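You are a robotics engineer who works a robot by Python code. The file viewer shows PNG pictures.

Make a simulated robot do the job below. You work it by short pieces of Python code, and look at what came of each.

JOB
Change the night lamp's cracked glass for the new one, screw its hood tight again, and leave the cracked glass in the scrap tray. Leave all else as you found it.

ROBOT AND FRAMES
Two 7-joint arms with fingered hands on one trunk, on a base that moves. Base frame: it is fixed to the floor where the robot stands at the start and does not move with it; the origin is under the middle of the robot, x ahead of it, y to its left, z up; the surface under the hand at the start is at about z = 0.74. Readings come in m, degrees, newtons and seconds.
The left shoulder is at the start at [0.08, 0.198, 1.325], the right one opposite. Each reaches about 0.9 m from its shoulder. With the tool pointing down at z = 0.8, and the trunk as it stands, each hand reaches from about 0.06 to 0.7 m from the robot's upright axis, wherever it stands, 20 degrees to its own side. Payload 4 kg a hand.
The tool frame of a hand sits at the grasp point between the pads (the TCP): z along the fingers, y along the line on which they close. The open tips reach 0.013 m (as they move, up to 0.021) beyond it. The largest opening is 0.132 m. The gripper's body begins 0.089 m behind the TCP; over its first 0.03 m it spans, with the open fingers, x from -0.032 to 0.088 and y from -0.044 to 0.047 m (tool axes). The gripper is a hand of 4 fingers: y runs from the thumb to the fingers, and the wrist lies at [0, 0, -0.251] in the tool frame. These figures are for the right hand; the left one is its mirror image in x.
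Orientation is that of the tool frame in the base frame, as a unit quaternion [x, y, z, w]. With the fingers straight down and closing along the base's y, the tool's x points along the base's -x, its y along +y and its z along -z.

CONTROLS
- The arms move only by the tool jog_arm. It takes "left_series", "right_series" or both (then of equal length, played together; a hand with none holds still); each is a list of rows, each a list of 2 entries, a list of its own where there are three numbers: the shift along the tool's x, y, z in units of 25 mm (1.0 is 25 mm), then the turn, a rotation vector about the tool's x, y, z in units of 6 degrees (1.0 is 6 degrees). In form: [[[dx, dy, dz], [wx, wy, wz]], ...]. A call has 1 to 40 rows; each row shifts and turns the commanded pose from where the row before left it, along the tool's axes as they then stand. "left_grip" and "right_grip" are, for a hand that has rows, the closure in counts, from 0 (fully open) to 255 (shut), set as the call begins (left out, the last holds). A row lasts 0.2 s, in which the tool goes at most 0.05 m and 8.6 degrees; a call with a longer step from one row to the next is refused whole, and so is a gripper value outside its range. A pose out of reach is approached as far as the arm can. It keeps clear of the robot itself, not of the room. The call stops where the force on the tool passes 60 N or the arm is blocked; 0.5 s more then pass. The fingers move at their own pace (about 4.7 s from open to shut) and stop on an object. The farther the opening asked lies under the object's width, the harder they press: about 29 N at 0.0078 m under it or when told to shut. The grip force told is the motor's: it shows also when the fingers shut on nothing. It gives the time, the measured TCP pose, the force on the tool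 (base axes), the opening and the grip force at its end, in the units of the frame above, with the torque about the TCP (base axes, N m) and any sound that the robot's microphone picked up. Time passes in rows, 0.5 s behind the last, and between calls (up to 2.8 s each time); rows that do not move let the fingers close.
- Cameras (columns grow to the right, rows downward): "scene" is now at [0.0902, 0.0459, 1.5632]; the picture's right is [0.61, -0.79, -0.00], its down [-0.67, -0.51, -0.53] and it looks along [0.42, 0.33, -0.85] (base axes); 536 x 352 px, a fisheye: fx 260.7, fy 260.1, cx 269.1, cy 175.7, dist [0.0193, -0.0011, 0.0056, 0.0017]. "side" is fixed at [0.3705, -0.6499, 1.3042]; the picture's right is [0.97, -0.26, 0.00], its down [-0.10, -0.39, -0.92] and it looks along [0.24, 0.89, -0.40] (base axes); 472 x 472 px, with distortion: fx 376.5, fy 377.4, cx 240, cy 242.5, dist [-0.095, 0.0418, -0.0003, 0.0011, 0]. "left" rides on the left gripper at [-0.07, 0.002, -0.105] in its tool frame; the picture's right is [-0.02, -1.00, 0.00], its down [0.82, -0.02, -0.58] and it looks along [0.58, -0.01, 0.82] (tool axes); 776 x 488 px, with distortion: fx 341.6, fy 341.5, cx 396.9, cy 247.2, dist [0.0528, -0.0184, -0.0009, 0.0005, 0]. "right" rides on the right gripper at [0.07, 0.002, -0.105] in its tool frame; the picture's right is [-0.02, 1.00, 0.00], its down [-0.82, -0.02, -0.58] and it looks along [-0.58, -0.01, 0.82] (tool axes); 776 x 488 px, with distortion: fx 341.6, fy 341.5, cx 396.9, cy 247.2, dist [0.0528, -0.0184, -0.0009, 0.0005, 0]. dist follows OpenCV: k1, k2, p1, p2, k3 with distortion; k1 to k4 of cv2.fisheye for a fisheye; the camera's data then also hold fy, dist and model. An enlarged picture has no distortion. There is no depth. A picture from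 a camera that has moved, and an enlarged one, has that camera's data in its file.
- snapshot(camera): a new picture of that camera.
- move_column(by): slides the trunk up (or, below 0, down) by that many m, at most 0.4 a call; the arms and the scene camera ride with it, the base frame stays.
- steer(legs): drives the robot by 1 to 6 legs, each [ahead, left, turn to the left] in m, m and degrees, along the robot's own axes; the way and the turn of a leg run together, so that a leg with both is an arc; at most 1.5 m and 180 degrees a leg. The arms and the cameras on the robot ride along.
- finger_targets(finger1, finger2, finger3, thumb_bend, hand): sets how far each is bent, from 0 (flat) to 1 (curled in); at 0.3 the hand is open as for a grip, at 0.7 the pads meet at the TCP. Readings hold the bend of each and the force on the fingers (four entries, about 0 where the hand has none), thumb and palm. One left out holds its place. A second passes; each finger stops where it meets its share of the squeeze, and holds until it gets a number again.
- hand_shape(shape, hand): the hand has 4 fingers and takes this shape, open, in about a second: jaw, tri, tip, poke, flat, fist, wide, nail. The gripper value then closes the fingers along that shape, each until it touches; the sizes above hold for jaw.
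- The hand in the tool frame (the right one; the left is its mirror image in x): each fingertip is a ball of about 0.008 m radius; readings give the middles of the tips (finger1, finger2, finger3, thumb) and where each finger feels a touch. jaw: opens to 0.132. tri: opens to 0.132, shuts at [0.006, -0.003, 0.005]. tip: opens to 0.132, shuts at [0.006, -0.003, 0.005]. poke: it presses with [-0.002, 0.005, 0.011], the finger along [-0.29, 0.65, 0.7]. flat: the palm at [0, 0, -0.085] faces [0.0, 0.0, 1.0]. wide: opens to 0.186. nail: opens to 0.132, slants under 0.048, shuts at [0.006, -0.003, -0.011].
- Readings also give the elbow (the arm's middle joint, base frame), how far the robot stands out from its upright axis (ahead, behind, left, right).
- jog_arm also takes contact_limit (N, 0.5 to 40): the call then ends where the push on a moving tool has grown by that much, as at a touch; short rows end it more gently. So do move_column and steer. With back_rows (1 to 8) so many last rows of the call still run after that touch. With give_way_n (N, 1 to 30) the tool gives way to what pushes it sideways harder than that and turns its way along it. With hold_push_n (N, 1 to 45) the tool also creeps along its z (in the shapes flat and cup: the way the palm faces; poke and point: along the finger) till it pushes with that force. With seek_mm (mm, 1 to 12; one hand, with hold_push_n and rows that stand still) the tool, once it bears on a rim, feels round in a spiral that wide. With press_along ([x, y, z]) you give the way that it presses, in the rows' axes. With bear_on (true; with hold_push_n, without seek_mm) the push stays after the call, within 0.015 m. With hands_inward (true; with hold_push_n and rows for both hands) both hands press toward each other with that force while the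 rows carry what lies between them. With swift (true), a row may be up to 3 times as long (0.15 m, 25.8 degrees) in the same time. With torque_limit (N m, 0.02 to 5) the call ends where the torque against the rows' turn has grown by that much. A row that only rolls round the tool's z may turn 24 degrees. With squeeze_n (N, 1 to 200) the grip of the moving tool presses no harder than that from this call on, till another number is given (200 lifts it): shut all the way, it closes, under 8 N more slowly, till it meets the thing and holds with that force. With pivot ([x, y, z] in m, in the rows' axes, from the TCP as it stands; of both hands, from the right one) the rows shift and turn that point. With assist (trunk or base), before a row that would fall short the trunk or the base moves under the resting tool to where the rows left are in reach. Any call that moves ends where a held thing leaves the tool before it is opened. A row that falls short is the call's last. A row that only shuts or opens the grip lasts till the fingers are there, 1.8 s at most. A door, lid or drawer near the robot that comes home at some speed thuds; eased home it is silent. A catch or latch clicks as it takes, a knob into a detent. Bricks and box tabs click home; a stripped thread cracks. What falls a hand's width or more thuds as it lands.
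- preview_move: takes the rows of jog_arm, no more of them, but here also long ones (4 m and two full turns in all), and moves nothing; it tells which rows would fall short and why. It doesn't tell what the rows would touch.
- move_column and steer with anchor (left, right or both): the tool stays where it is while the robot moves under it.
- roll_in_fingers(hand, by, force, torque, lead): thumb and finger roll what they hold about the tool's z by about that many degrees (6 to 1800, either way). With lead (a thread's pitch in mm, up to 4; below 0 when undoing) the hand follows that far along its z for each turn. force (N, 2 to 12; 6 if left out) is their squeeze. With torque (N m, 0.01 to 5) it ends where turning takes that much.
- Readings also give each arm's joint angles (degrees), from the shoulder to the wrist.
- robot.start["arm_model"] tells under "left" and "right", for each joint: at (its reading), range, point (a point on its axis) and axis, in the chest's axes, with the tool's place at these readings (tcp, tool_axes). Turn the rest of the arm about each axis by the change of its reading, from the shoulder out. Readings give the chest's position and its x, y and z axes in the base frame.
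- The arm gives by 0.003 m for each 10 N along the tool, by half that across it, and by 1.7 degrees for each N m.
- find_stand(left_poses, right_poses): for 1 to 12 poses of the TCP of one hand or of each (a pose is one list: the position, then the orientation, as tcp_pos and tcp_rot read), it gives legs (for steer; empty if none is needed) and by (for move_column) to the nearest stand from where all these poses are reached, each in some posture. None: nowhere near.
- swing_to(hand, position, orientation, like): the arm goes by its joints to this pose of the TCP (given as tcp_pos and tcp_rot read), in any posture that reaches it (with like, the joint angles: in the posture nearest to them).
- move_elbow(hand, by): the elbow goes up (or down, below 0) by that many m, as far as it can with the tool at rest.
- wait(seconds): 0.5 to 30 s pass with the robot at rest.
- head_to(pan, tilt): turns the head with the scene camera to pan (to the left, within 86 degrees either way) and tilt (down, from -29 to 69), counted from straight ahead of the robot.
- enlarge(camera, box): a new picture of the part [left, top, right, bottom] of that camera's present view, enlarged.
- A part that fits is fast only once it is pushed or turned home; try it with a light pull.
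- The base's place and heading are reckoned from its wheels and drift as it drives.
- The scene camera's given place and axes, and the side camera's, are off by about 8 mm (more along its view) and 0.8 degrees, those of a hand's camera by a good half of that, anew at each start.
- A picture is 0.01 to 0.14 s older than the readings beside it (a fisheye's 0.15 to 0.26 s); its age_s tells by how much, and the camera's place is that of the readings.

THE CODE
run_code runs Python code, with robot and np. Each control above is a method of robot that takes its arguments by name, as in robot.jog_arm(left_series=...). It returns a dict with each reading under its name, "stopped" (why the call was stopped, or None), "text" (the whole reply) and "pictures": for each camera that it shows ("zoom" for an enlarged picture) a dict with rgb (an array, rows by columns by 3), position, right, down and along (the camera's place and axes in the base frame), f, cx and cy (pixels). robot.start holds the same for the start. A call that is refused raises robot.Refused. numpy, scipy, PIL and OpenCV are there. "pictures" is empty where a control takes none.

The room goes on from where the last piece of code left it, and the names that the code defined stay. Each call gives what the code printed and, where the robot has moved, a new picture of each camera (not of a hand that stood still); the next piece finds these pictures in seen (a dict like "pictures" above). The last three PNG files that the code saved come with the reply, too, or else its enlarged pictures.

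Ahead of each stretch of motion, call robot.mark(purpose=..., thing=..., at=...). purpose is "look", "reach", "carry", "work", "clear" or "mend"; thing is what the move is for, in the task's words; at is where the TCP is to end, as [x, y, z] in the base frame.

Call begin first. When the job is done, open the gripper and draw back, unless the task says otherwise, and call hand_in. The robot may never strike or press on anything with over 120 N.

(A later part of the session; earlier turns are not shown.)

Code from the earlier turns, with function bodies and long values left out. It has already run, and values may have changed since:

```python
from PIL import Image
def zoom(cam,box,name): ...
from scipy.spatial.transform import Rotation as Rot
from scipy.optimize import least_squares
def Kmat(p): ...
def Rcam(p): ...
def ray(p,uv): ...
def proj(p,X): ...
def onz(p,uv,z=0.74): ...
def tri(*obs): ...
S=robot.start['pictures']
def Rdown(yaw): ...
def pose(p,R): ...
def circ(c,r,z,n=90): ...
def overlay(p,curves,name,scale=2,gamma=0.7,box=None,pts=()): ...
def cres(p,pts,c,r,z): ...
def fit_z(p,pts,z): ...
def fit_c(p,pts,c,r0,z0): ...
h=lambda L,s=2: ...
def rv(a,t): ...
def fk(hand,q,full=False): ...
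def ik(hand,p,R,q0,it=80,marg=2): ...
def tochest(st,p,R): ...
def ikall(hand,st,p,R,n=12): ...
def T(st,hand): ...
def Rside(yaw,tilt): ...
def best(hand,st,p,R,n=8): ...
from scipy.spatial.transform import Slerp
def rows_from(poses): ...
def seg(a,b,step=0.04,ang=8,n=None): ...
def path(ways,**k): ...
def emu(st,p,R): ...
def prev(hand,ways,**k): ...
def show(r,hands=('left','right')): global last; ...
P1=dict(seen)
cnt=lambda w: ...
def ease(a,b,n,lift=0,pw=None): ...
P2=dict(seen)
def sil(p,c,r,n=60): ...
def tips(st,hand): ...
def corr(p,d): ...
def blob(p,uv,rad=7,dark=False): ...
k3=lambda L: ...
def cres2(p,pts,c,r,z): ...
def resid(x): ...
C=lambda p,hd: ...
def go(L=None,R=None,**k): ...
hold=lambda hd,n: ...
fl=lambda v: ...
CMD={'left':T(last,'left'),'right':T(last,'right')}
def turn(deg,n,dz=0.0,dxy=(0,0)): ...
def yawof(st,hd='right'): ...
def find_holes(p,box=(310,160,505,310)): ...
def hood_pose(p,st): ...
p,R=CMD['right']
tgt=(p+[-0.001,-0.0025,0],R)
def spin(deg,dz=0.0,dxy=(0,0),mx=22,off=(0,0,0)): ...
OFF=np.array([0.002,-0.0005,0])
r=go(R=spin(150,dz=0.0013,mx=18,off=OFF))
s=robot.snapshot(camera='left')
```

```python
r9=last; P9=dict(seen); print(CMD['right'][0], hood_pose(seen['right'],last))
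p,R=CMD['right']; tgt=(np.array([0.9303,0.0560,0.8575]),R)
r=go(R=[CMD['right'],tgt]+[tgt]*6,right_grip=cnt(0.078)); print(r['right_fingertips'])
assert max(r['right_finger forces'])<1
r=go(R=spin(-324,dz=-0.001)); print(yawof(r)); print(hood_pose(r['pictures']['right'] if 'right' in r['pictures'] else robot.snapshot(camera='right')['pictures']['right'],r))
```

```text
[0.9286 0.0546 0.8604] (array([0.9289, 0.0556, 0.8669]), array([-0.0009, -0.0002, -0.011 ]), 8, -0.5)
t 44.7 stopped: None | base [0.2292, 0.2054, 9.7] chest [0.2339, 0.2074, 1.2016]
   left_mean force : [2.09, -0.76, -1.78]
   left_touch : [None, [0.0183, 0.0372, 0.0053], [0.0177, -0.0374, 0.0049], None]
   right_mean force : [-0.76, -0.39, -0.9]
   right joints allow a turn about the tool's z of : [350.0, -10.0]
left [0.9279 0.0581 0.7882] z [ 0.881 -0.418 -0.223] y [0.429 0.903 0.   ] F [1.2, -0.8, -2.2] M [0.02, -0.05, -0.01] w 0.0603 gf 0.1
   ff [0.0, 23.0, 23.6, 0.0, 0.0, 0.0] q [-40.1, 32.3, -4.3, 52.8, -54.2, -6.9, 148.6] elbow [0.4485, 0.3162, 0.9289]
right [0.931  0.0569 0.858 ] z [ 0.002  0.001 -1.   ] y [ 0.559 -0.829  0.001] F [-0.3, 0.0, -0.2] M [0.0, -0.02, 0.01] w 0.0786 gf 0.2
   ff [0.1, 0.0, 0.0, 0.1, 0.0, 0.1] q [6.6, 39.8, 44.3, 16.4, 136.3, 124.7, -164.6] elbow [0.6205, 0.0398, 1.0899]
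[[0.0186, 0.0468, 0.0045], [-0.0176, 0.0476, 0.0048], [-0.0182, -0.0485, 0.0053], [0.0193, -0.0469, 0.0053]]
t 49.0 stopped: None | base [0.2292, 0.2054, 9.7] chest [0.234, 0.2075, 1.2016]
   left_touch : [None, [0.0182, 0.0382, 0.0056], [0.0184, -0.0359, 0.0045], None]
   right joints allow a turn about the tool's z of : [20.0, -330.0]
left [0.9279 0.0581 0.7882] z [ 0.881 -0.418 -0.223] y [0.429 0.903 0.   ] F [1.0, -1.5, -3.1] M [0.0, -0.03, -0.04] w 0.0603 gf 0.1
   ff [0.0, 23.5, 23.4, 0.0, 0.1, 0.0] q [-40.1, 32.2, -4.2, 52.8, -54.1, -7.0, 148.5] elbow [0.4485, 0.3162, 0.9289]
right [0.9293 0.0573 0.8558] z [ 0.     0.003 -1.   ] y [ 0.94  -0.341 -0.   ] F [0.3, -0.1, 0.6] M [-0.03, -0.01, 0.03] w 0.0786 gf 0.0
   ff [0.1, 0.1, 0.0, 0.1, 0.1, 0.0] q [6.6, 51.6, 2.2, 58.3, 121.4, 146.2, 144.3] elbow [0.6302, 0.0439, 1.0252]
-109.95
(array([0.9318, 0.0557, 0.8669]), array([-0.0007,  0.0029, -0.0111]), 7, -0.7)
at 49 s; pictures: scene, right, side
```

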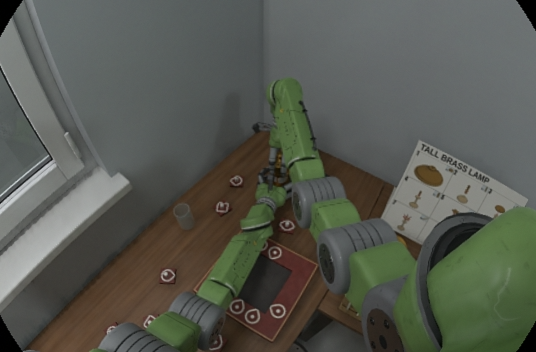

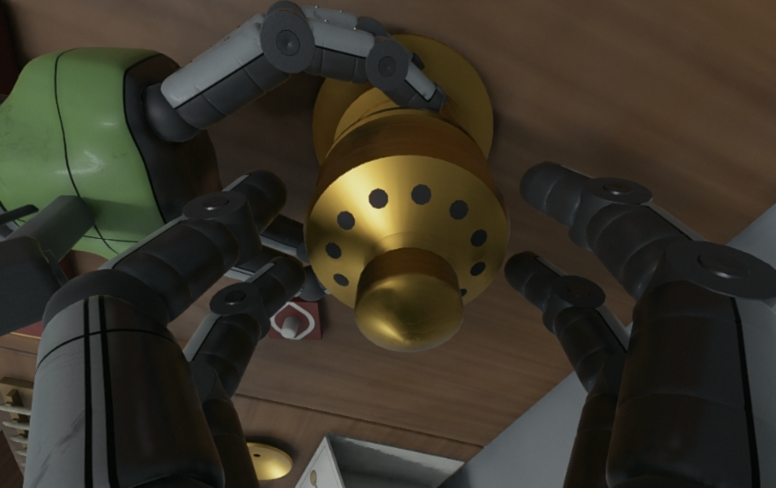

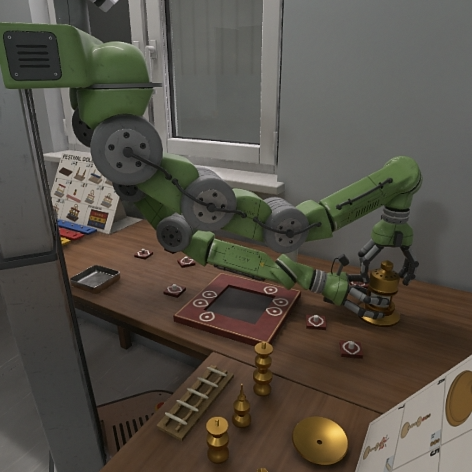

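```python
p,R=CMD['right']; tgt=(p+[0.0007,-0.0003,0],R)
r=go(R=[CMD['right'],tgt]+[tgt]*5,right_grip=255); print(r['right_fingertips'])
rG=r; PG=robot.snapshot(camera='right')['pictures']['right']; print(hood_pose(PG,r))
OFF=np.array([0,0.001,0])
r=go(R=spin(110,dz=0.004,mx=18,off=OFF)); print(yawof(r))
w8=zoom('side',[340,252,420,332],'w8')
```

```text
t 51.4 stopped: None | base [0.2292, 0.2054, 9.7] chest [0.234, 0.2076, 1.2016]
   left_mean force : [0.74, -0.72, -2.74]
   left_touch : [None, [0.0177, 0.0374, 0.005], [0.0182, -0.0369, 0.0052], None]
   right_mean force : [-1.16, 0.88, -0.06]
   right_touch : [[0.0169, 0.0313, 0.005], [-0.0171, 0.0315, 0.005], [-0.0172, -0.0306, 0.0048], [0.0179, -0.0315, 0.0046]]
   right joints allow a turn about the tool's z of : [20.0, -330.0]
left [0.9279 0.0581 0.7882] z [ 0.881 -0.418 -0.223] y [0.429 0.903 0.   ] F [1.0, -0.6, -3.6] M [0.0, 0.02, -0.03] w 0.0603 gf 0.1
   ff [0.1, 23.3, 23.5, 0.0, 0.1, 0.0] q [-40.1, 32.2, -4.3, 52.8, -54.2, -7.0, 148.5] elbow [0.4485, 0.3162, 0.9289]
right [0.9314 0.057  0.855 ] z [ 0.     0.003 -1.   ] y [ 0.941 -0.339 -0.   ] F [-2.0, 1.3, -0.3] M [0.04, -0.05, -0.02] w 0.0556 gf 29.4
   ff [26.0, 25.6, 25.0, 0.0, 26.9, 0.1] q [6.6, 51.9, 1.9, 58.1, 121.8, 145.7, 144.7] elbow [0.6341, 0.0417, 1.0296]
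[[0.0185, 0.0341, 0.0048], [-0.0175, 0.036, 0.0053], [-0.0179, -0.0356, 0.0046], [0.0196, -0.0347, 0.0041]]
(array([0.9318, 0.0569, 0.8666]), array([ 0.0001,  0.0004, -0.0116]), 7, -0.8)
t 53.6 stopped: None | base [0.2292, 0.2054, 9.7] chest [0.2362, 0.2077, 1.2033]
   left_touch : [None, [0.0183, 0.0369, 0.005], [0.0183, -0.0367, 0.0046], None]
   right_touch : [[0.0169, 0.0314, 0.0049], [-0.0165, 0.0322, 0.0043], [-0.0174, -0.0314, 0.0055], [0.0183, -0.0315, 0.0043]]
   right joints allow a turn about the tool's z of : [140.0, -220.0]
left [0.9284 0.0589 0.788 ] z [ 0.881 -0.418 -0.223] y [0.429 0.903 0.   ] F [-1.8, -2.3, -0.2] M [0.08, -0.01, -0.01] w 0.0601 gf 0.0
   ff [0.1, 22.2, 24.6, 0.0, 0.0, 0.0] q [-40.2, 32.0, -4.0, 52.9, -53.8, -7.2, 148.2] elbow [0.4485, 0.3162, 0.9289]
right [0.93   0.0559 0.855 ] z [-0.     0.006 -1.   ] y [-0.006  1.     0.006] F [1.7, 2.0, -9.0] M [0.02, 0.0, -0.02] w 0.0556 gf 29.2
   ff [27.4, 27.8, 25.2, 0.0, 25.7, 0.0] q [6.7, 45.7, 16.2, 48.7, 124.3, 142.6, 36.7] elbow [0.6266, 0.0424, 1.0383]
0.34
w8 (472, 472, 3) {'position': array([ 0.3705, -0.6499,  1.3042]), 'right': array([ 0.9663, -0.2576,  0.    ]), 'down': array([-0.1028, -0.3855, -0.917 ]), 'along': array([ 0.2362,  0.886 , -0.399 ]), 'f': 2123.0, 'cx': -567.2, 'cy': -48.9, 'age_s': 0.046}
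at 54 s; pictures: scene, right, side, w8.png
```

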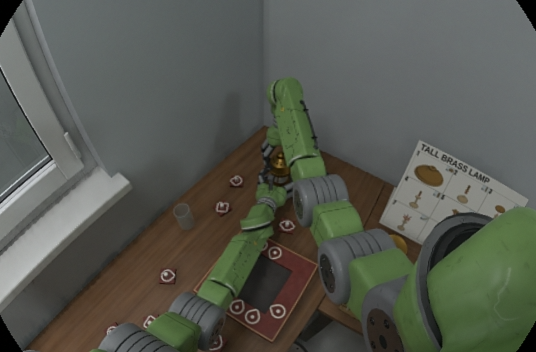

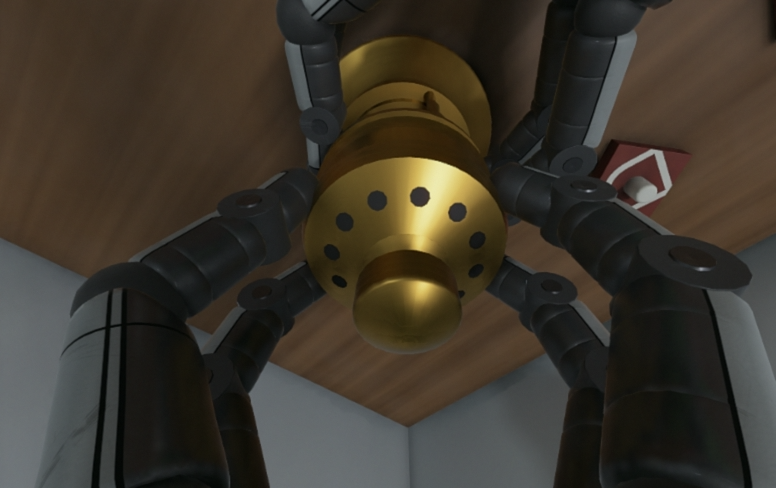

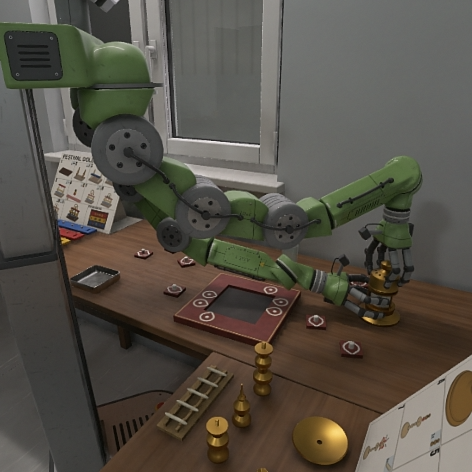

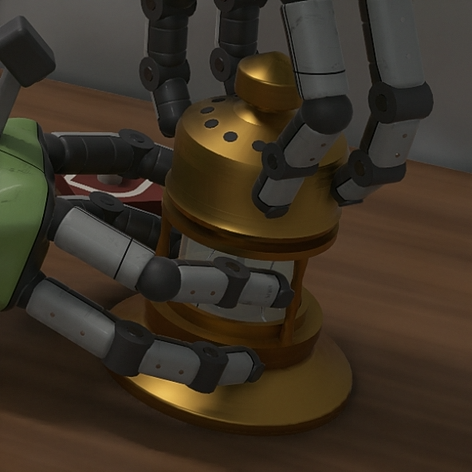

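```python
r10=last; P10=dict(seen)
r=go(R=spin(205,dz=0.001,mx=20,off=OFF)); print(yawof(r))
w9=zoom('side',[340,252,420,332],'w9')
s=robot.snapshot(camera='left'); Image.fromarray((255*(s['pictures']['left']['rgb']/255.)**0.6).astype(np.uint8)).save('o1.png')
```

```text
t 56.5 stopped: None | base [0.2292, 0.2054, 9.7] chest [0.2361, 0.2077, 1.2033]
   left_touch : [None, [0.018, 0.0365, 0.0052], [0.0189, -0.0367, 0.005], None]
   right_touch : [[0.0167, 0.0322, 0.0054], [-0.0172, 0.0311, 0.0052], [-0.017, -0.0306, 0.0057], [0.017, -0.0306, 0.004]]
   right joints allow a turn about the tool's z of : [340.0, -20.0]
left [0.9284 0.0594 0.7878] z [ 0.881 -0.418 -0.221] y [0.429 0.903 0.001] F [-1.8, -1.0, 1.1] M [-0.01, 0.02, 0.0] w 0.0601 gf 0.1
   ff [0.0, 22.7, 24.2, 0.0, 0.0, 0.0] q [-40.2, 32.0, -4.1, 52.9, -53.9, -7.2, 148.4] elbow [0.4485, 0.3162, 0.9289]
right [0.931  0.0579 0.8569] z [ 0.004 -0.001 -1.   ] y [ 0.425 -0.905  0.003] F [0.0, 2.3, -8.7] M [-0.05, 0.01, 0.04] w 0.0556 gf 29.2
   ff [27.0, 26.7, 26.1, 0.0, 27.6, 0.0] q [6.5, 39.3, 44.0, 17.8, 135.9, 125.4, -156.3] elbow [0.6173, 0.0412, 1.0876]
-154.82
w9 (472, 472, 3) {'position': array([ 0.3705, -0.6499,  1.3042]), 'right': array([ 0.9663, -0.2576,  0.    ]), 'down': array([-0.1028, -0.3855, -0.917 ]), 'along': array([ 0.2362,  0.886 , -0.399 ]), 'f': 2123.0, 'cx': -567.2, 'cy': -48.9, 'age_s': 0.045}
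at 56 s; pictures: scene, right, side, w9.png, o1.png
```

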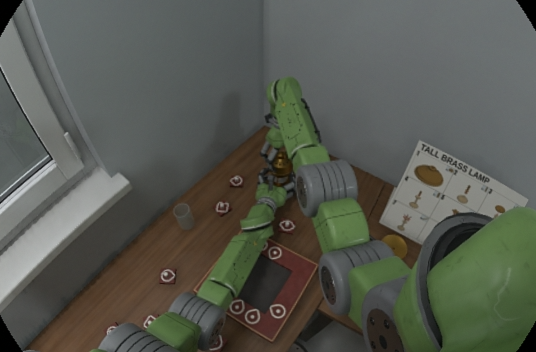

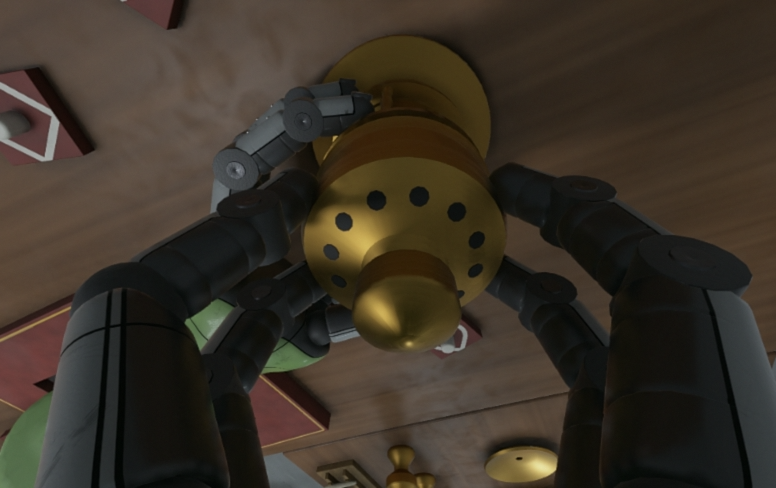

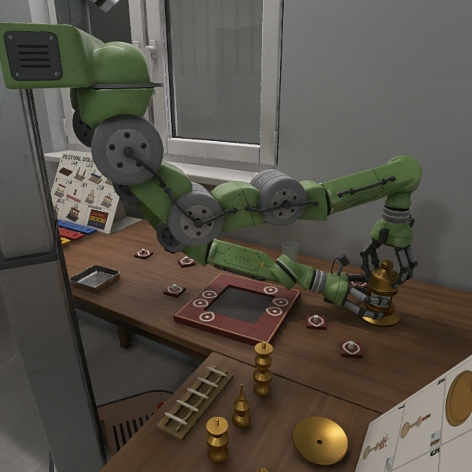

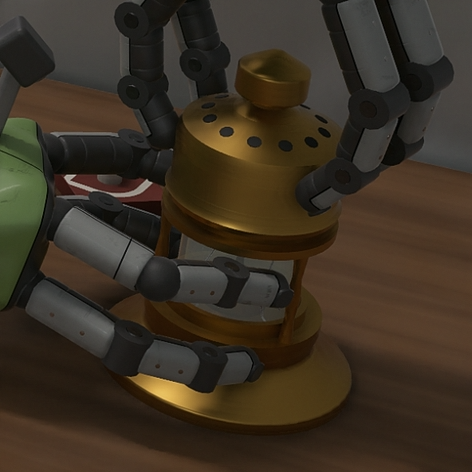

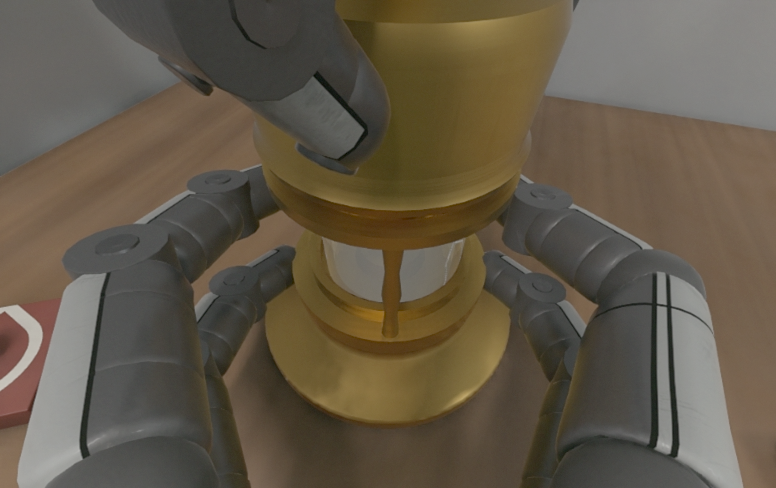

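```python
r11=last; P11=dict(seen); print(CMD['right'][0], hood_pose(seen['right'],last))
p,R=CMD['right']; tgt=(np.array([0.9310,0.0563,0.8585]),R)
r=go(R=[CMD['right'],tgt]+[tgt]*5,right_grip=cnt(0.078)); print(r['right_fingertips'])
assert max(r['right_finger forces'])<1
r=go(R=spin(-300)); print(yawof(r))
r=go(R=hold('right',1),right_grip=255); print(r['right_fingertips'])
rG=r; PG=robot.snapshot(camera='right')['pictures']['right']; hp=hood_pose(PG,r); print(hp)
OFF=np.array([hp[1][0],hp[1][1],0])*0.6
assert np.linalg.norm(OFF)<0.003
r=go(R=spin(135,dz=0.0035,mx=18,off=OFF)); print(yawof(r))
w10=zoom('side',[340,252,420,332],'w10')
```

```text
[0.9315 0.0563 0.8615] (array([0.9306, 0.0554, 0.8675]), array([-0.0013,  0.0021, -0.0106]), 8, 14.3)
t 57.9 stopped: None | base [0.2292, 0.2054, 9.7] chest [0.2352, 0.2066, 1.2031]
   left_mean force : [1.49, -1.7, -1.71]
   left_touch : [None, [0.0187, 0.0371, 0.0049], [0.0179, -0.0368, 0.0052], None]
   right_mean force : [0.28, -0.36, -0.89]
   right joints allow a turn about the tool's z of : [340.0, -20.0]
left [0.9269 0.0578 0.7871] z [ 0.881 -0.418 -0.221] y [0.429 0.903 0.001] F [1.3, -1.2, -2.0] M [0.03, -0.03, -0.07] w 0.0601 gf 0.0
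   ff [0.0, 23.0, 24.3, 0.1, 0.0, 0.0] q [-40.1, 32.3, -4.3, 52.8, -54.2, -6.9, 148.6] elbow [0.4485, 0.3162, 0.9289]
right [0.9307 0.0572 0.8586] z [ 0.006 -0.001 -1.   ] y [ 0.422 -0.907  0.003] F [-0.4, -0.1, 0.0] M [-0.02, -0.01, -0.03] w 0.0787 gf 0.0
   ff [0.0, 0.0, 0.0, 0.0, 0.0, 0.1] q [6.5, 39.2, 44.0, 17.9, 135.9, 125.4, -156.0] elbow [0.6183, 0.0425, 1.087]
[[0.0174, 0.0479, 0.0053], [-0.018, 0.0466, 0.0057], [-0.0187, -0.047, 0.0051], [0.0179, -0.0472, 0.0051]]
t 61.4 stopped: None | base [0.2292, 0.2054, 9.7] chest [0.2352, 0.2066, 1.2031]
   left_touch : [None, [0.0183, 0.0366, 0.005], [0.018, -0.0368, 0.0043], None]
   right joints allow a turn about the tool's z of : [40.0, -320.0]
left [0.9269 0.0578 0.7871] z [ 0.879 -0.421 -0.222] y [0.432 0.902 0.   ] F [1.5, -0.7, -3.9] M [0.01, -0.03, -0.02] w 0.0601 gf 0.0
   ff [0.0, 22.9, 24.3, 0.0, 0.1, 0.0] q [-40.1, 32.2, -4.3, 52.8, -54.2, -7.0, 148.6] elbow [0.4485, 0.3162, 0.9289]
right [0.9299 0.0568 0.8586] z [ 0.002  0.007 -1.   ] y [ 0.996 -0.089  0.001] F [-0.1, -0.4, -0.2] M [0.0, 0.02, 0.01] w 0.0791 gf 0.1
   ff [0.1, 0.0, 0.0, 0.0, 0.1, 0.1] q [6.7, 51.0, 3.8, 57.6, 121.2, 146.7, 129.0] elbow [0.6295, 0.0402, 1.0274]
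-95.11
t 63.4 stopped: None | base [0.2292, 0.2054, 9.7] chest [0.2355, 0.2066, 1.2031]
   left_mean force : [0.39, -1.76, -2.82]
   left_touch : [None, [0.0188, 0.0366, 0.005], [0.0192, -0.0374, 0.0053], None]
   right_mean force : [0.27, -0.14, -0.06]
   right_touch : [[0.0156, 0.0323, 0.0054], [-0.0158, 0.0326, 0.005], [-0.0158, -0.0313, 0.0045], [0.0162, -0.0313, 0.0044]]
   right joints allow a turn about the tool's z of : [40.0, -320.0]
left [0.927  0.0577 0.787 ] z [ 0.879 -0.421 -0.222] y [0.432 0.902 0.   ] F [0.9, -1.2, -2.1] M [-0.01, -0.05, -0.01] w 0.0601 gf 0.1
   ff [0.0, 23.2, 24.0, 0.0, 0.0, 0.0] q [-40.1, 32.2, -4.2, 52.8, -54.0, -7.0, 148.5] elbow [0.4485, 0.3162, 0.9289]
right [0.9306 0.0579 0.8569] z [ 0.002  0.004 -1.   ] y [ 0.997 -0.081  0.001] F [-0.3, -1.6, -0.1] M [-0.07, -0.03, 0.0] w 0.0554 gf 29.3
   ff [27.7, 26.9, 25.7, 0.1, 25.4, 0.0] q [6.6, 51.0, 3.8, 57.7, 121.2, 146.5, 128.9] elbow [0.6321, 0.0361, 1.0298]
[[0.0183, 0.0362, 0.0056], [-0.0182, 0.0366, 0.0045], [-0.0178, -0.0344, 0.0051], [0.0195, -0.035, 0.0052]]
(array([0.9322, 0.0553, 0.8686]), array([-0.0024,  0.0018, -0.0117]), 7, 14.4)
t 65.6 stopped: None | base [0.2291, 0.2054, 9.7] chest [0.2351, 0.2065, 1.2031]
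   left_touch : [None, [0.0182, 0.0367, 0.0049], [0.0178, -0.037, 0.0052], None]
   right_touch : [[0.0163, 0.0326, 0.0047], [-0.0157, 0.0332, 0.0048], [-0.0161, -0.03, 0.0048], [0.0168, -0.031, 0.0053]]
   right joints allow a turn about the tool's z of : [180.0, -180.0]
left [0.9265 0.0573 0.787 ] z [ 0.881 -0.42  -0.22 ] y [ 0.43   0.903 -0.001] F [-0.8, -1.9, -1.2] M [0.0, 0.0, -0.01] w 0.0599 gf 0.0
   ff [0.0, 22.4, 24.7, 0.1, 0.0, 0.0] q [-40.1, 32.2, -4.2, 52.8, -54.0, -7.0, 148.4] elbow [0.4485, 0.3162, 0.9289]
right [0.9303 0.0529 0.8628] z [ 0.006  0.007 -1.   ] y [-0.646  0.763  0.001] F [0.5, -0.4, -1.2] M [0.04, 0.0, -0.02] w 0.0553 gf 28.6
   ff [28.8, 27.4, 26.4, 0.0, 26.0, 0.0] q [7.0, 43.8, 22.5, 43.5, 125.8, 140.6, -2.0] elbow [0.6279, 0.0404, 1.0486]
40.24
w10 (472, 472, 3) {'position': array([ 0.3705, -0.6499,  1.3042]), 'right': array([ 0.9663, -0.2576,  0.    ]), 'down': array([-0.1028, -0.3855, -0.917 ]), 'along': array([ 0.2362,  0.886 , -0.399 ]), 'f': 2123.0, 'cx': -567.2, 'cy': -48.9, 'age_s': 0.041}
at 66 s; pictures: scene, right, side, w10.png
```

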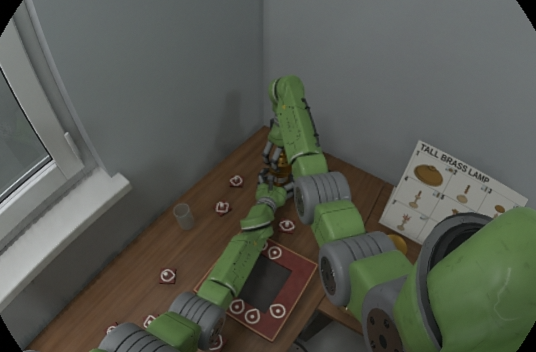

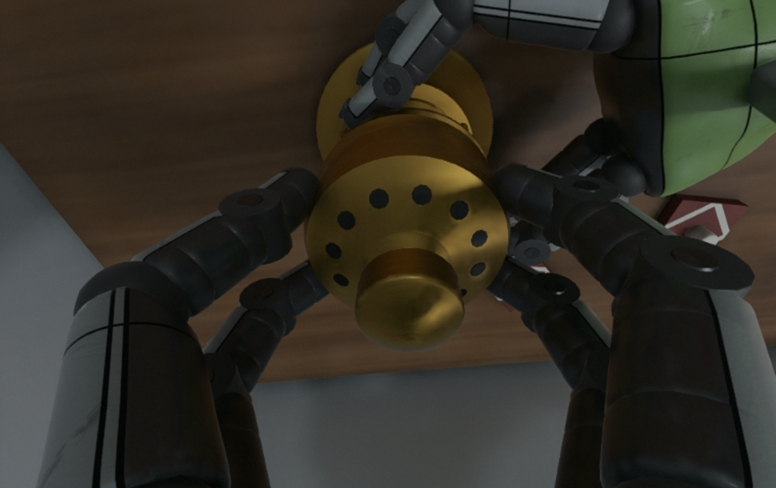

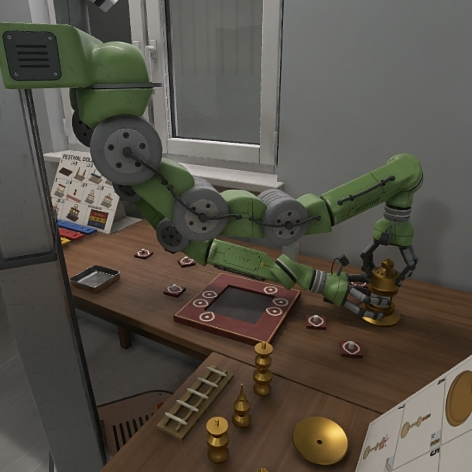

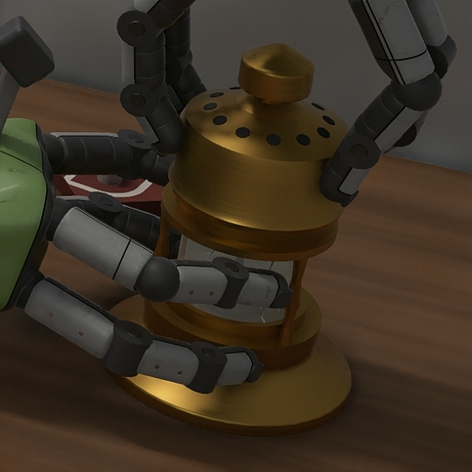

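```python
rFree=last; PFree=dict(seen); cmFree=CMD['right']
print('sheet top',tri((S['scene'],(492,181)),(P1['scene'],(406,168)),(P2['scene'],(417,143))),tri((S['scene'],(427,219)),(P1['scene'],(369,239)),(P2['scene'],(378,223))))
print('spindle',tri((S['side'],(264,343)),(S['right'],(357,390))))
from scipy.interpolate import PchipInterpolator
def smooth(ways,n):
    # smooth path through positions; the orientation turns evenly from first to last
    P=np.array([w[0] for w in ways],float); d=np.r_[0,np.cumsum(np.linalg.norm(np.diff(P,axis=0),axis=1))]; d/=d[-1]
    v=np.minimum(np.minimum(np.arange(1,n+1),np.arange(n,0,-1)),3.); s=np.r_[0,np.cumsum(v)/v.sum()]; s[-1]=1
    X=PchipInterpolator(d,P)(s); Rs=Slerp(d,Rot.concatenate([w[1] for w in ways]))(s)
    return [(X[i],Rs[i]) for i in range(n+1)]
p,R=CMD['right']
PR=smooth([(p,R),(p+[0,0.0015,0.02],R),(p+[0,0.0015,0.05],R),([0.922,0.03,0.94],R),([0.86,-0.10,0.96],R)],14)
print(robot.preview_move(right_series=rows_from(PR))['text'])
robot.mark(purpose='carry',thing="night lamp's hood",at=[0.86,-0.10,0.96])
r=go(R=PR)
w11=zoom('side',[340,252,420,332],'w11')
s=robot.snapshot(camera='left'); PLamp=s['pictures']['left']; rLamp=last; Image.fromarray((255*(PLamp['rgb']/255.)**0.7).astype(np.uint8)).save('o1.png')
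w12=zoom('scene',[255,150,303,198],'w12')
```

```text
sheet top (array([ 0.8429, -0.3543,  0.9745]), [0.0055, 0.004, 0.0028]) (array([ 0.725 , -0.2391,  0.7251]), [0.0005, 0.0018, 0.0019])
spindle (array([ 0.5629, -0.1078,  0.8507]), [0.0026, 0.0026])
every row is in reach
right fingertips at the last pose, as now bent (base frame): [[0.822, -0.084, 0.953], [0.849, -0.06, 0.954], [0.895, -0.114, 0.954], [0.867, -0.139, 0.953]]
t 69.5 stopped: None | base [0.2292, 0.2054, 9.7] chest [0.2334, 0.2048, 1.2056]
   left_touch : [None, [0.0174, 0.0365, 0.005], [0.0175, -0.0379, 0.0052], None]
   right_touch : [[0.0153, 0.033, 0.0051], [-0.0168, 0.0316, 0.0051], [-0.0158, -0.0314, 0.005], [0.0172, -0.0313, 0.005]]
   right joints allow a turn about the tool's z of : [210.0, -150.0]
left [0.9266 0.0574 0.787 ] z [ 0.881 -0.418 -0.221] y [0.429 0.903 0.001] F [-0.5, -2.9, -1.6] M [-0.05, -0.05, -0.04] w 0.0599 gf 0.1
   ff [0.0, 22.4, 25.1, 0.0, 0.0, 0.1] q [-40.1, 33.2, -6.0, 53.2, -56.8, -6.7, 151.1] elbow [0.4485, 0.3148, 0.931]
right [ 0.8615 -0.1013  0.9601] z [ 0.007  0.005 -1.   ] y [-0.644  0.765 -0.001] F [-0.4, 0.0, -1.8] M [0.01, -0.01, 0.03] w 0.0546 gf 29.0
   ff [31.1, 31.5, 32.9, 0.0, 33.2, 0.0] q [23.3, 27.4, 72.2, 15.3, 116.7, 152.2, -27.4] elbow [0.5736, -0.0302, 1.1156]
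w11 (472, 472, 3) {'position': array([ 0.3705, -0.6499,  1.3042]), 'right': array([ 0.9663, -0.2576,  0.    ]), 'down': array([-0.1028, -0.3855, -0.917 ]), 'along': array([ 0.2362,  0.886 , -0.399 ]), 'f': 2123.0, 'cx': -567.2, 'cy': -48.9, 'age_s': 0.023}
w12 (536, 536, 3) {'position': array([0.3493, 0.1979, 1.4559]), 'right': array([-0.148 , -0.989 , -0.0012]), 'down': array([-0.7377,  0.1112, -0.6659]), 'along': array([ 0.6587, -0.0977, -0.746 ]), 'f': 1999.5, 'cx': 190.8, 'cy': 281.0, 'age_s': 0.237}
at 70 s; pictures: scene, right, side, w11.png, o1.png, w12.png
```

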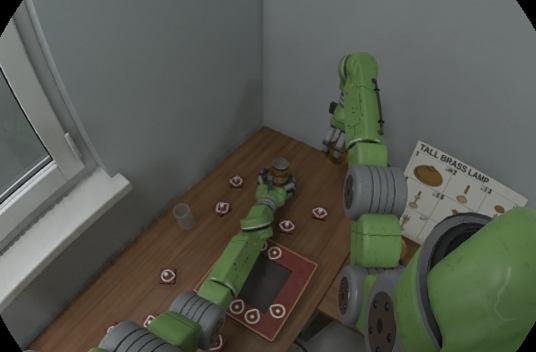

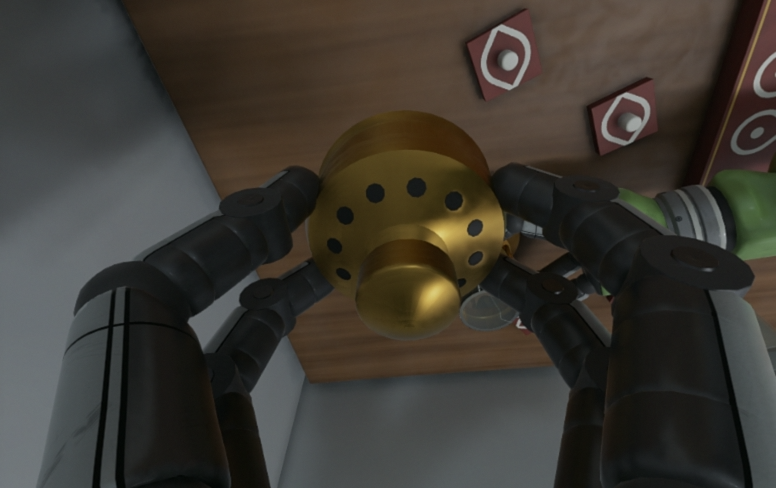

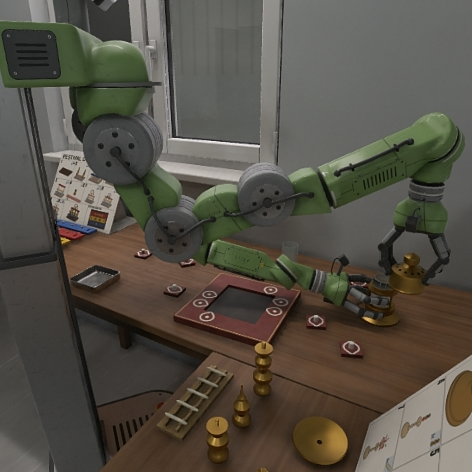

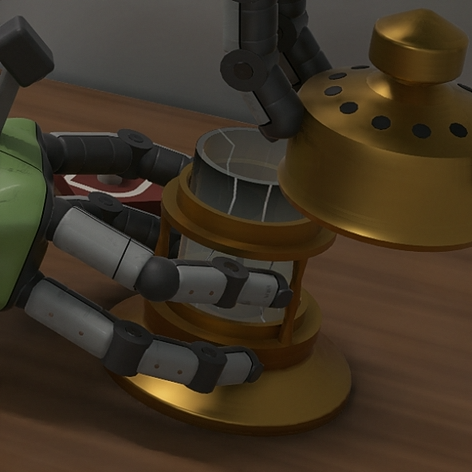

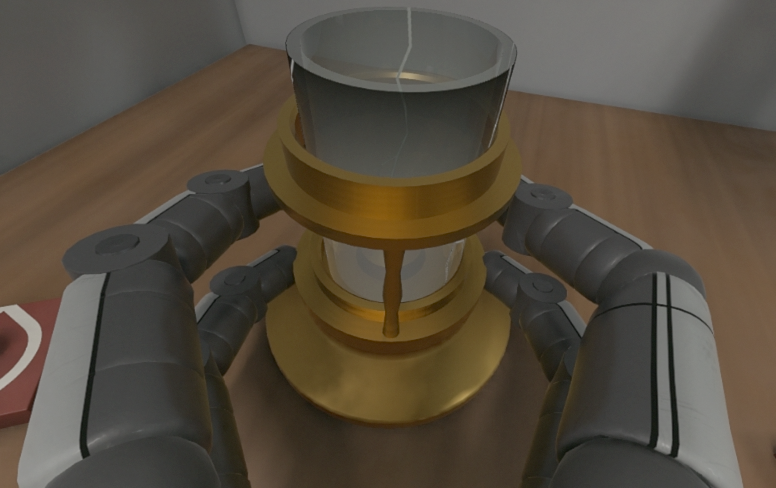

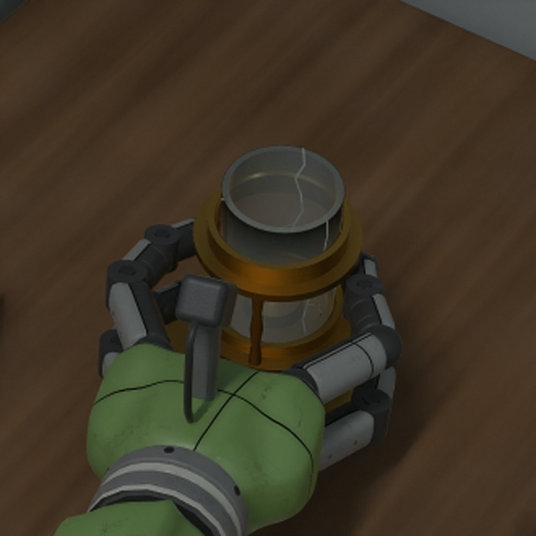

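```python
P12=dict(seen); r12=last
overlay(PLamp,[],'o1',scale=3,box=[240,0,550,430])
overlay(P12['right'],[],'o2',scale=4,box=[285,95,530,365])
overlay(PFree['right'],[],'o3',scale=4,box=[285,95,530,365])
print(rFree['right_fingertips'],last['right_fingertips'])
```

```text
[[0.0183, 0.0362, 0.0056], [-0.0182, 0.0366, 0.0045], [-0.0178, -0.0344, 0.0051], [0.0195, -0.035, 0.0052]] [[0.0183, 0.0362, 0.0056], [-0.0177, 0.0363, 0.0045], [-0.0178, -0.0344, 0.0051], [0.0199, -0.0345, 0.0042]]
at 70 s; pictures: o1.png, o2.png, o3.png
```

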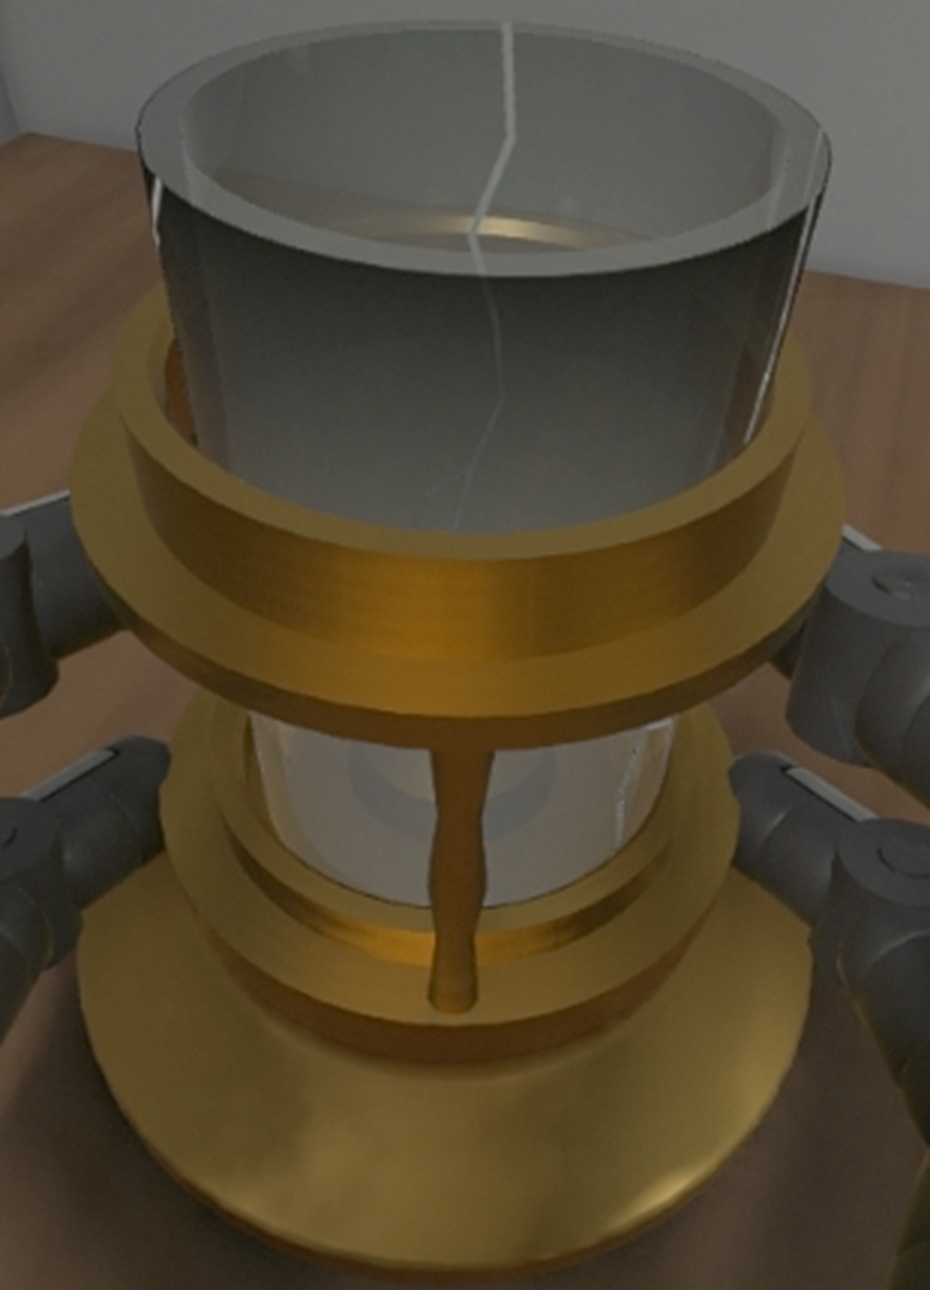

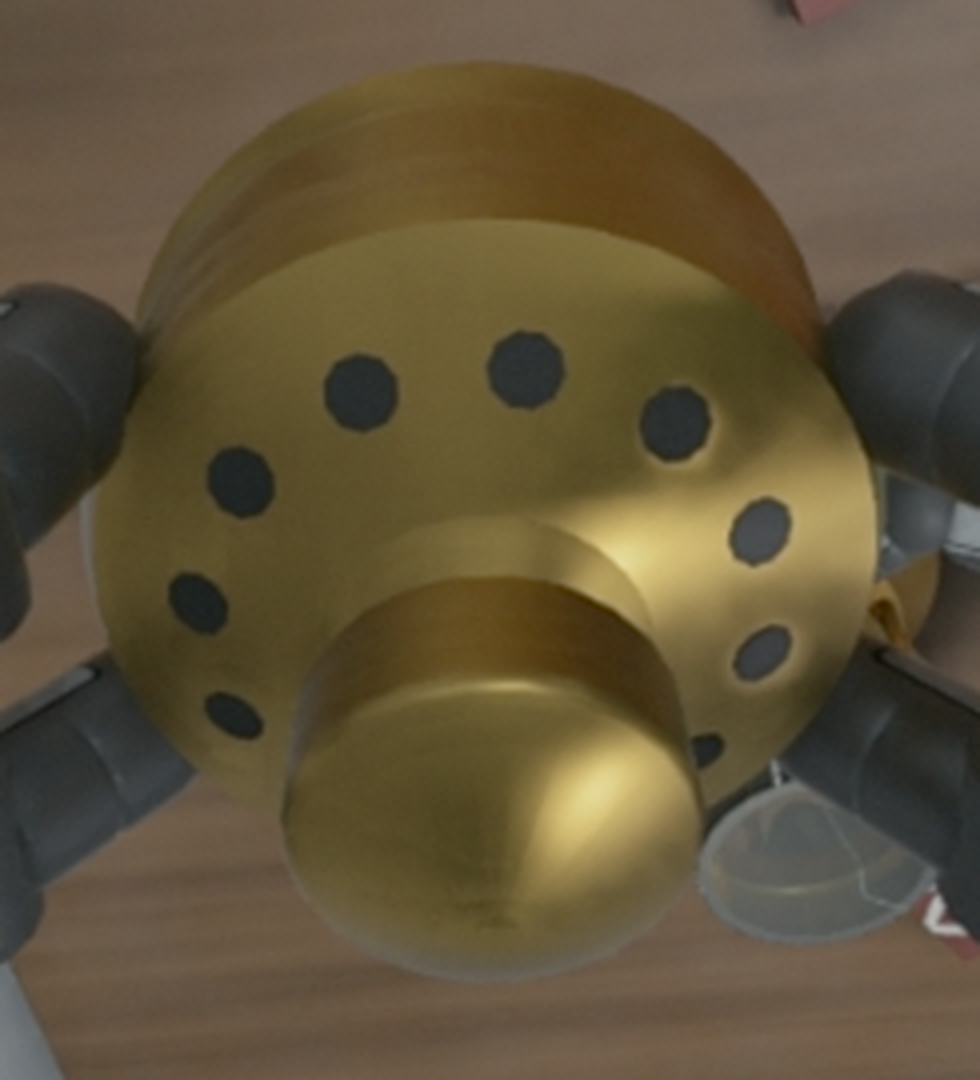

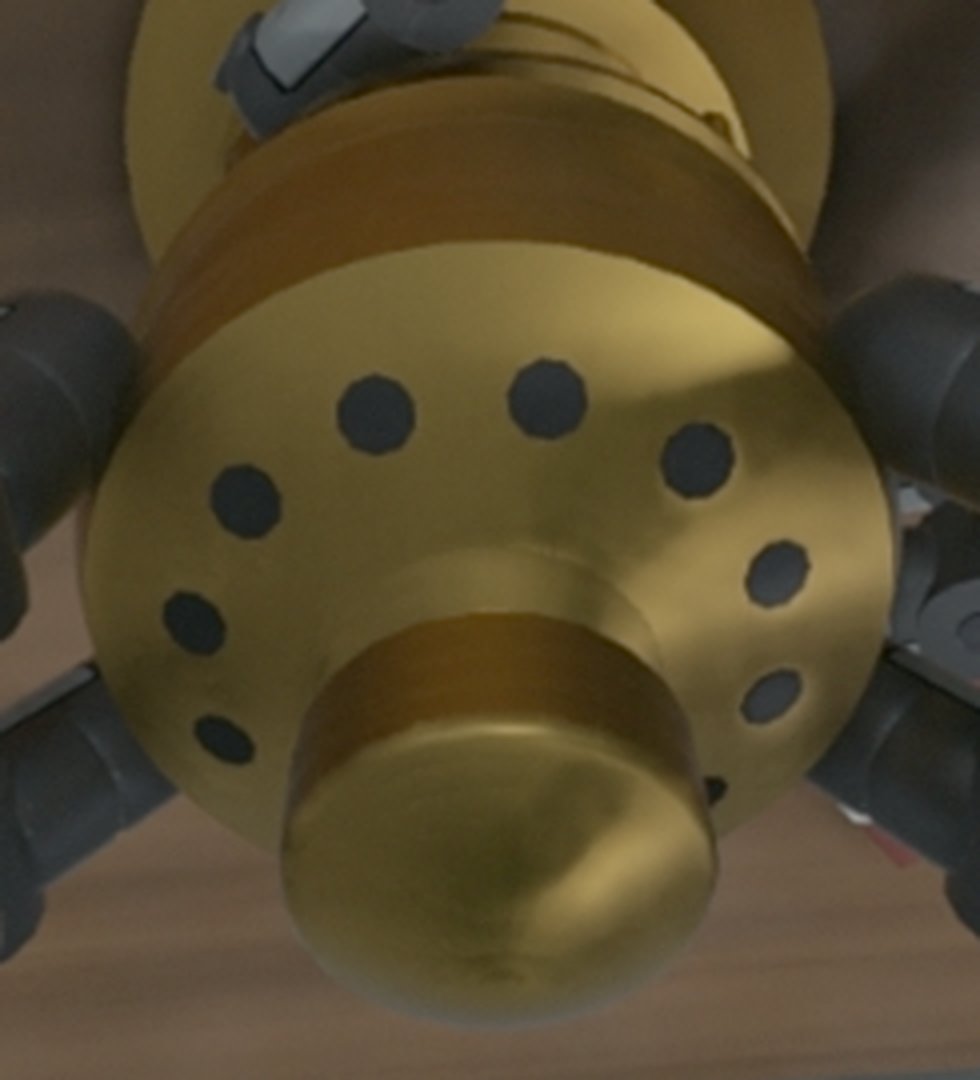

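```python
def toolcam(p,st,hd):
    q=C(p,hd); tp,R=T(st,hd); q=dict(q); Rm=R.as_matrix().T@Rcam(q)
    q['position']=R.inv().apply(q['position']-tp); q['right'],q['down'],q['along']=Rm.T; return q
def cres3(p,pts,c,n,r):
    out=[]
    for uv in pts:
        o,d=ray(p,uv); X=o+d*((c-o)@n)/(d@n); out.append(np.linalg.norm(X-c)-r)
    return np.array(out)
k4=lambda L:h(L,4)+[285,95]
def hood6(q,H,knob,rim,sh):
    def res(x):
        c=x[:3]; n=np.array([x[3],x[4],-1]); n/=np.linalg.norm(n)
        return np.r_[2*cres3(q,H,c,n,0.0241),cres3(q,knob,c+0.0245*n,n,0.0149),cres3(q,rim,c-0.0385*n,n,0.037),cres3(q,sh,c-0.0045*n,n,0.034)]
    f=least_squares(res,[0,0,-0.012,0,0],x_scale=[1e-3]*3+[0.02]*2); return f.x,np.std(f.fun)
print(hood6(toolcam(PFree['right'],rFree,'right'),k4([(224,739),(194,623),(245,501),(376,414),(547,398),(697,460),(777,573),(772,696)]),k4([(282,860),(330,965),(500,1027),(660,970),(716,865),(500,727)]),k4([(200,215),(330,108),(490,75),(660,120),(780,230)]),k4([(150,400),(300,280),(500,240),(700,288),(850,420),(893,550),(88,560)])))
print(hood6(toolcam(P12['right'],r12,'right'),k4([(233,715),(198,602),(240,482),(361,392),(526,369),(675,424),(760,531),(762,653)]),k4([(284,820),(330,922),(490,981),(650,925),(702,825),(495,684)]),k4([(200,192),(330,92),(480,61),(660,108),(780,225)]),k4([(160,362),(300,258),(490,218),(700,270),(840,400),(877,520),(93,530)])))
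kl=lambda L:h(L,3)+[240,0]; q=C(PLamp,'left')
b,e=fit_z(q,kl([(76,960),(120,1120),(260,1238),(440,1270),(620,1235),(760,1130),(810,980)]),0.7455);print('base',b,e)
b,e=fit_z(q,kl([(161,820),(200,925),(320,1003),(450,1025),(600,995),(710,900),(738,820)]),0.775);print('drum',b,e); c=b[:2]
print('flange',fit_c(q,kl([(71,490),(120,605),(260,690),(450,716),(640,690),(790,605),(846,505)]),c,0.037,0.822))
print('neck outer',fit_c(q,kl([(112,385),(160,472),(300,540),(460,559),(640,533),(770,465),(808,385)]),c,0.031,0.83))
print('neck inner',fit_c(q,kl([(164,385),(200,452),(320,514),(460,533),(620,512),(730,460)]),c,0.028,0.83))
print('glass top',fit_c(q,kl([(136,140),(200,212),(340,262),(500,277),(680,260),(800,208),(831,158),(760,75),(500,22),(250,50)]),c,0.026,0.85))
print('glass top free',fit_z(q,kl([(136,140),(200,212),(340,262),(500,277),(680,260),(800,208),(831,158),(760,75),(500,22),(250,50)]),0.851))
print('seat inner',fit_c(q,kl([(245,760),(280,840),(360,892),(430,908),(540,897),(620,850),(672,770)]),c,0.028,0.781))
```

```text
(array([-0.0032,  0.0026, -0.0093,  0.0091,  0.0048]), np.float64(0.000403098257979811))
(array([-0.0031,  0.0045, -0.0063,  0.005 ,  0.0052]), np.float64(0.00036033737377421434))
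base [0.9291 0.0556 0.0549] 1.25
drum [0.9281 0.056  0.0374] 0.68
flange (array([0.0363, 0.8221]), 1.46)
neck outer (array([0.0304, 0.8321]), 0.99)
neck inner (array([0.0263, 0.8311]), 1.22)
glass top (array([0.0261, 0.8498]), 4.16)
glass top free (array([0.9237, 0.0564, 0.0246]), 0.81)
seat inner (array([0.0268, 0.7816]), 1.77)
at 70 s; pictures: none, as the robot has not moved
```

```python
def holes_now():
    H=find_holes(robot.snapshot(camera='right')['pictures']['right']); H=H[np.argsort(H[:,1])][:4]; print('holes',H.round(1).tolist()); return H
holes_now()
r=robot.wait(seconds=1); show(r,('right',)); holes_now()
```

```text
holes [[416.0, 187.2], [374.9, 192.8], [453.2, 200.2], [344.6, 215.1]]
t 70.5 stopped: None | base [0.2292, 0.2054, 9.7] chest [0.2334, 0.2048, 1.2056]
   left_mean force : [-1.31, -2.2, -2.08]
   left_touch : [None, [0.0176, 0.0372, 0.0056], [0.0175, -0.0377, 0.0055], None]
   right_mean force : [0.18, -0.07, -1.61]
   right_touch : [[0.0164, 0.0333, 0.0058], [-0.0169, 0.0314, 0.0054], [-0.0167, -0.0309, 0.0049], [0.0172, -0.0314, 0.0057]]
right [ 0.8615 -0.1014  0.96  ] z [ 0.007  0.005 -1.   ] y [-0.646  0.763 -0.001] F [0.2, -0.6, -2.3] M [0.04, 0.03, 0.01] w 0.0546 gf 29.1
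   ff [31.1, 31.6, 32.9, 0.0, 33.3, 0.0] q [23.3, 27.3, 72.2, 15.3, 116.7, 152.2, -27.4] elbow [0.5736, -0.0302, 1.1156]
holes [[416.0, 187.2], [374.9, 192.8], [453.3, 200.2], [344.6, 215.0]]
at 71 s; pictures: scene, side
```

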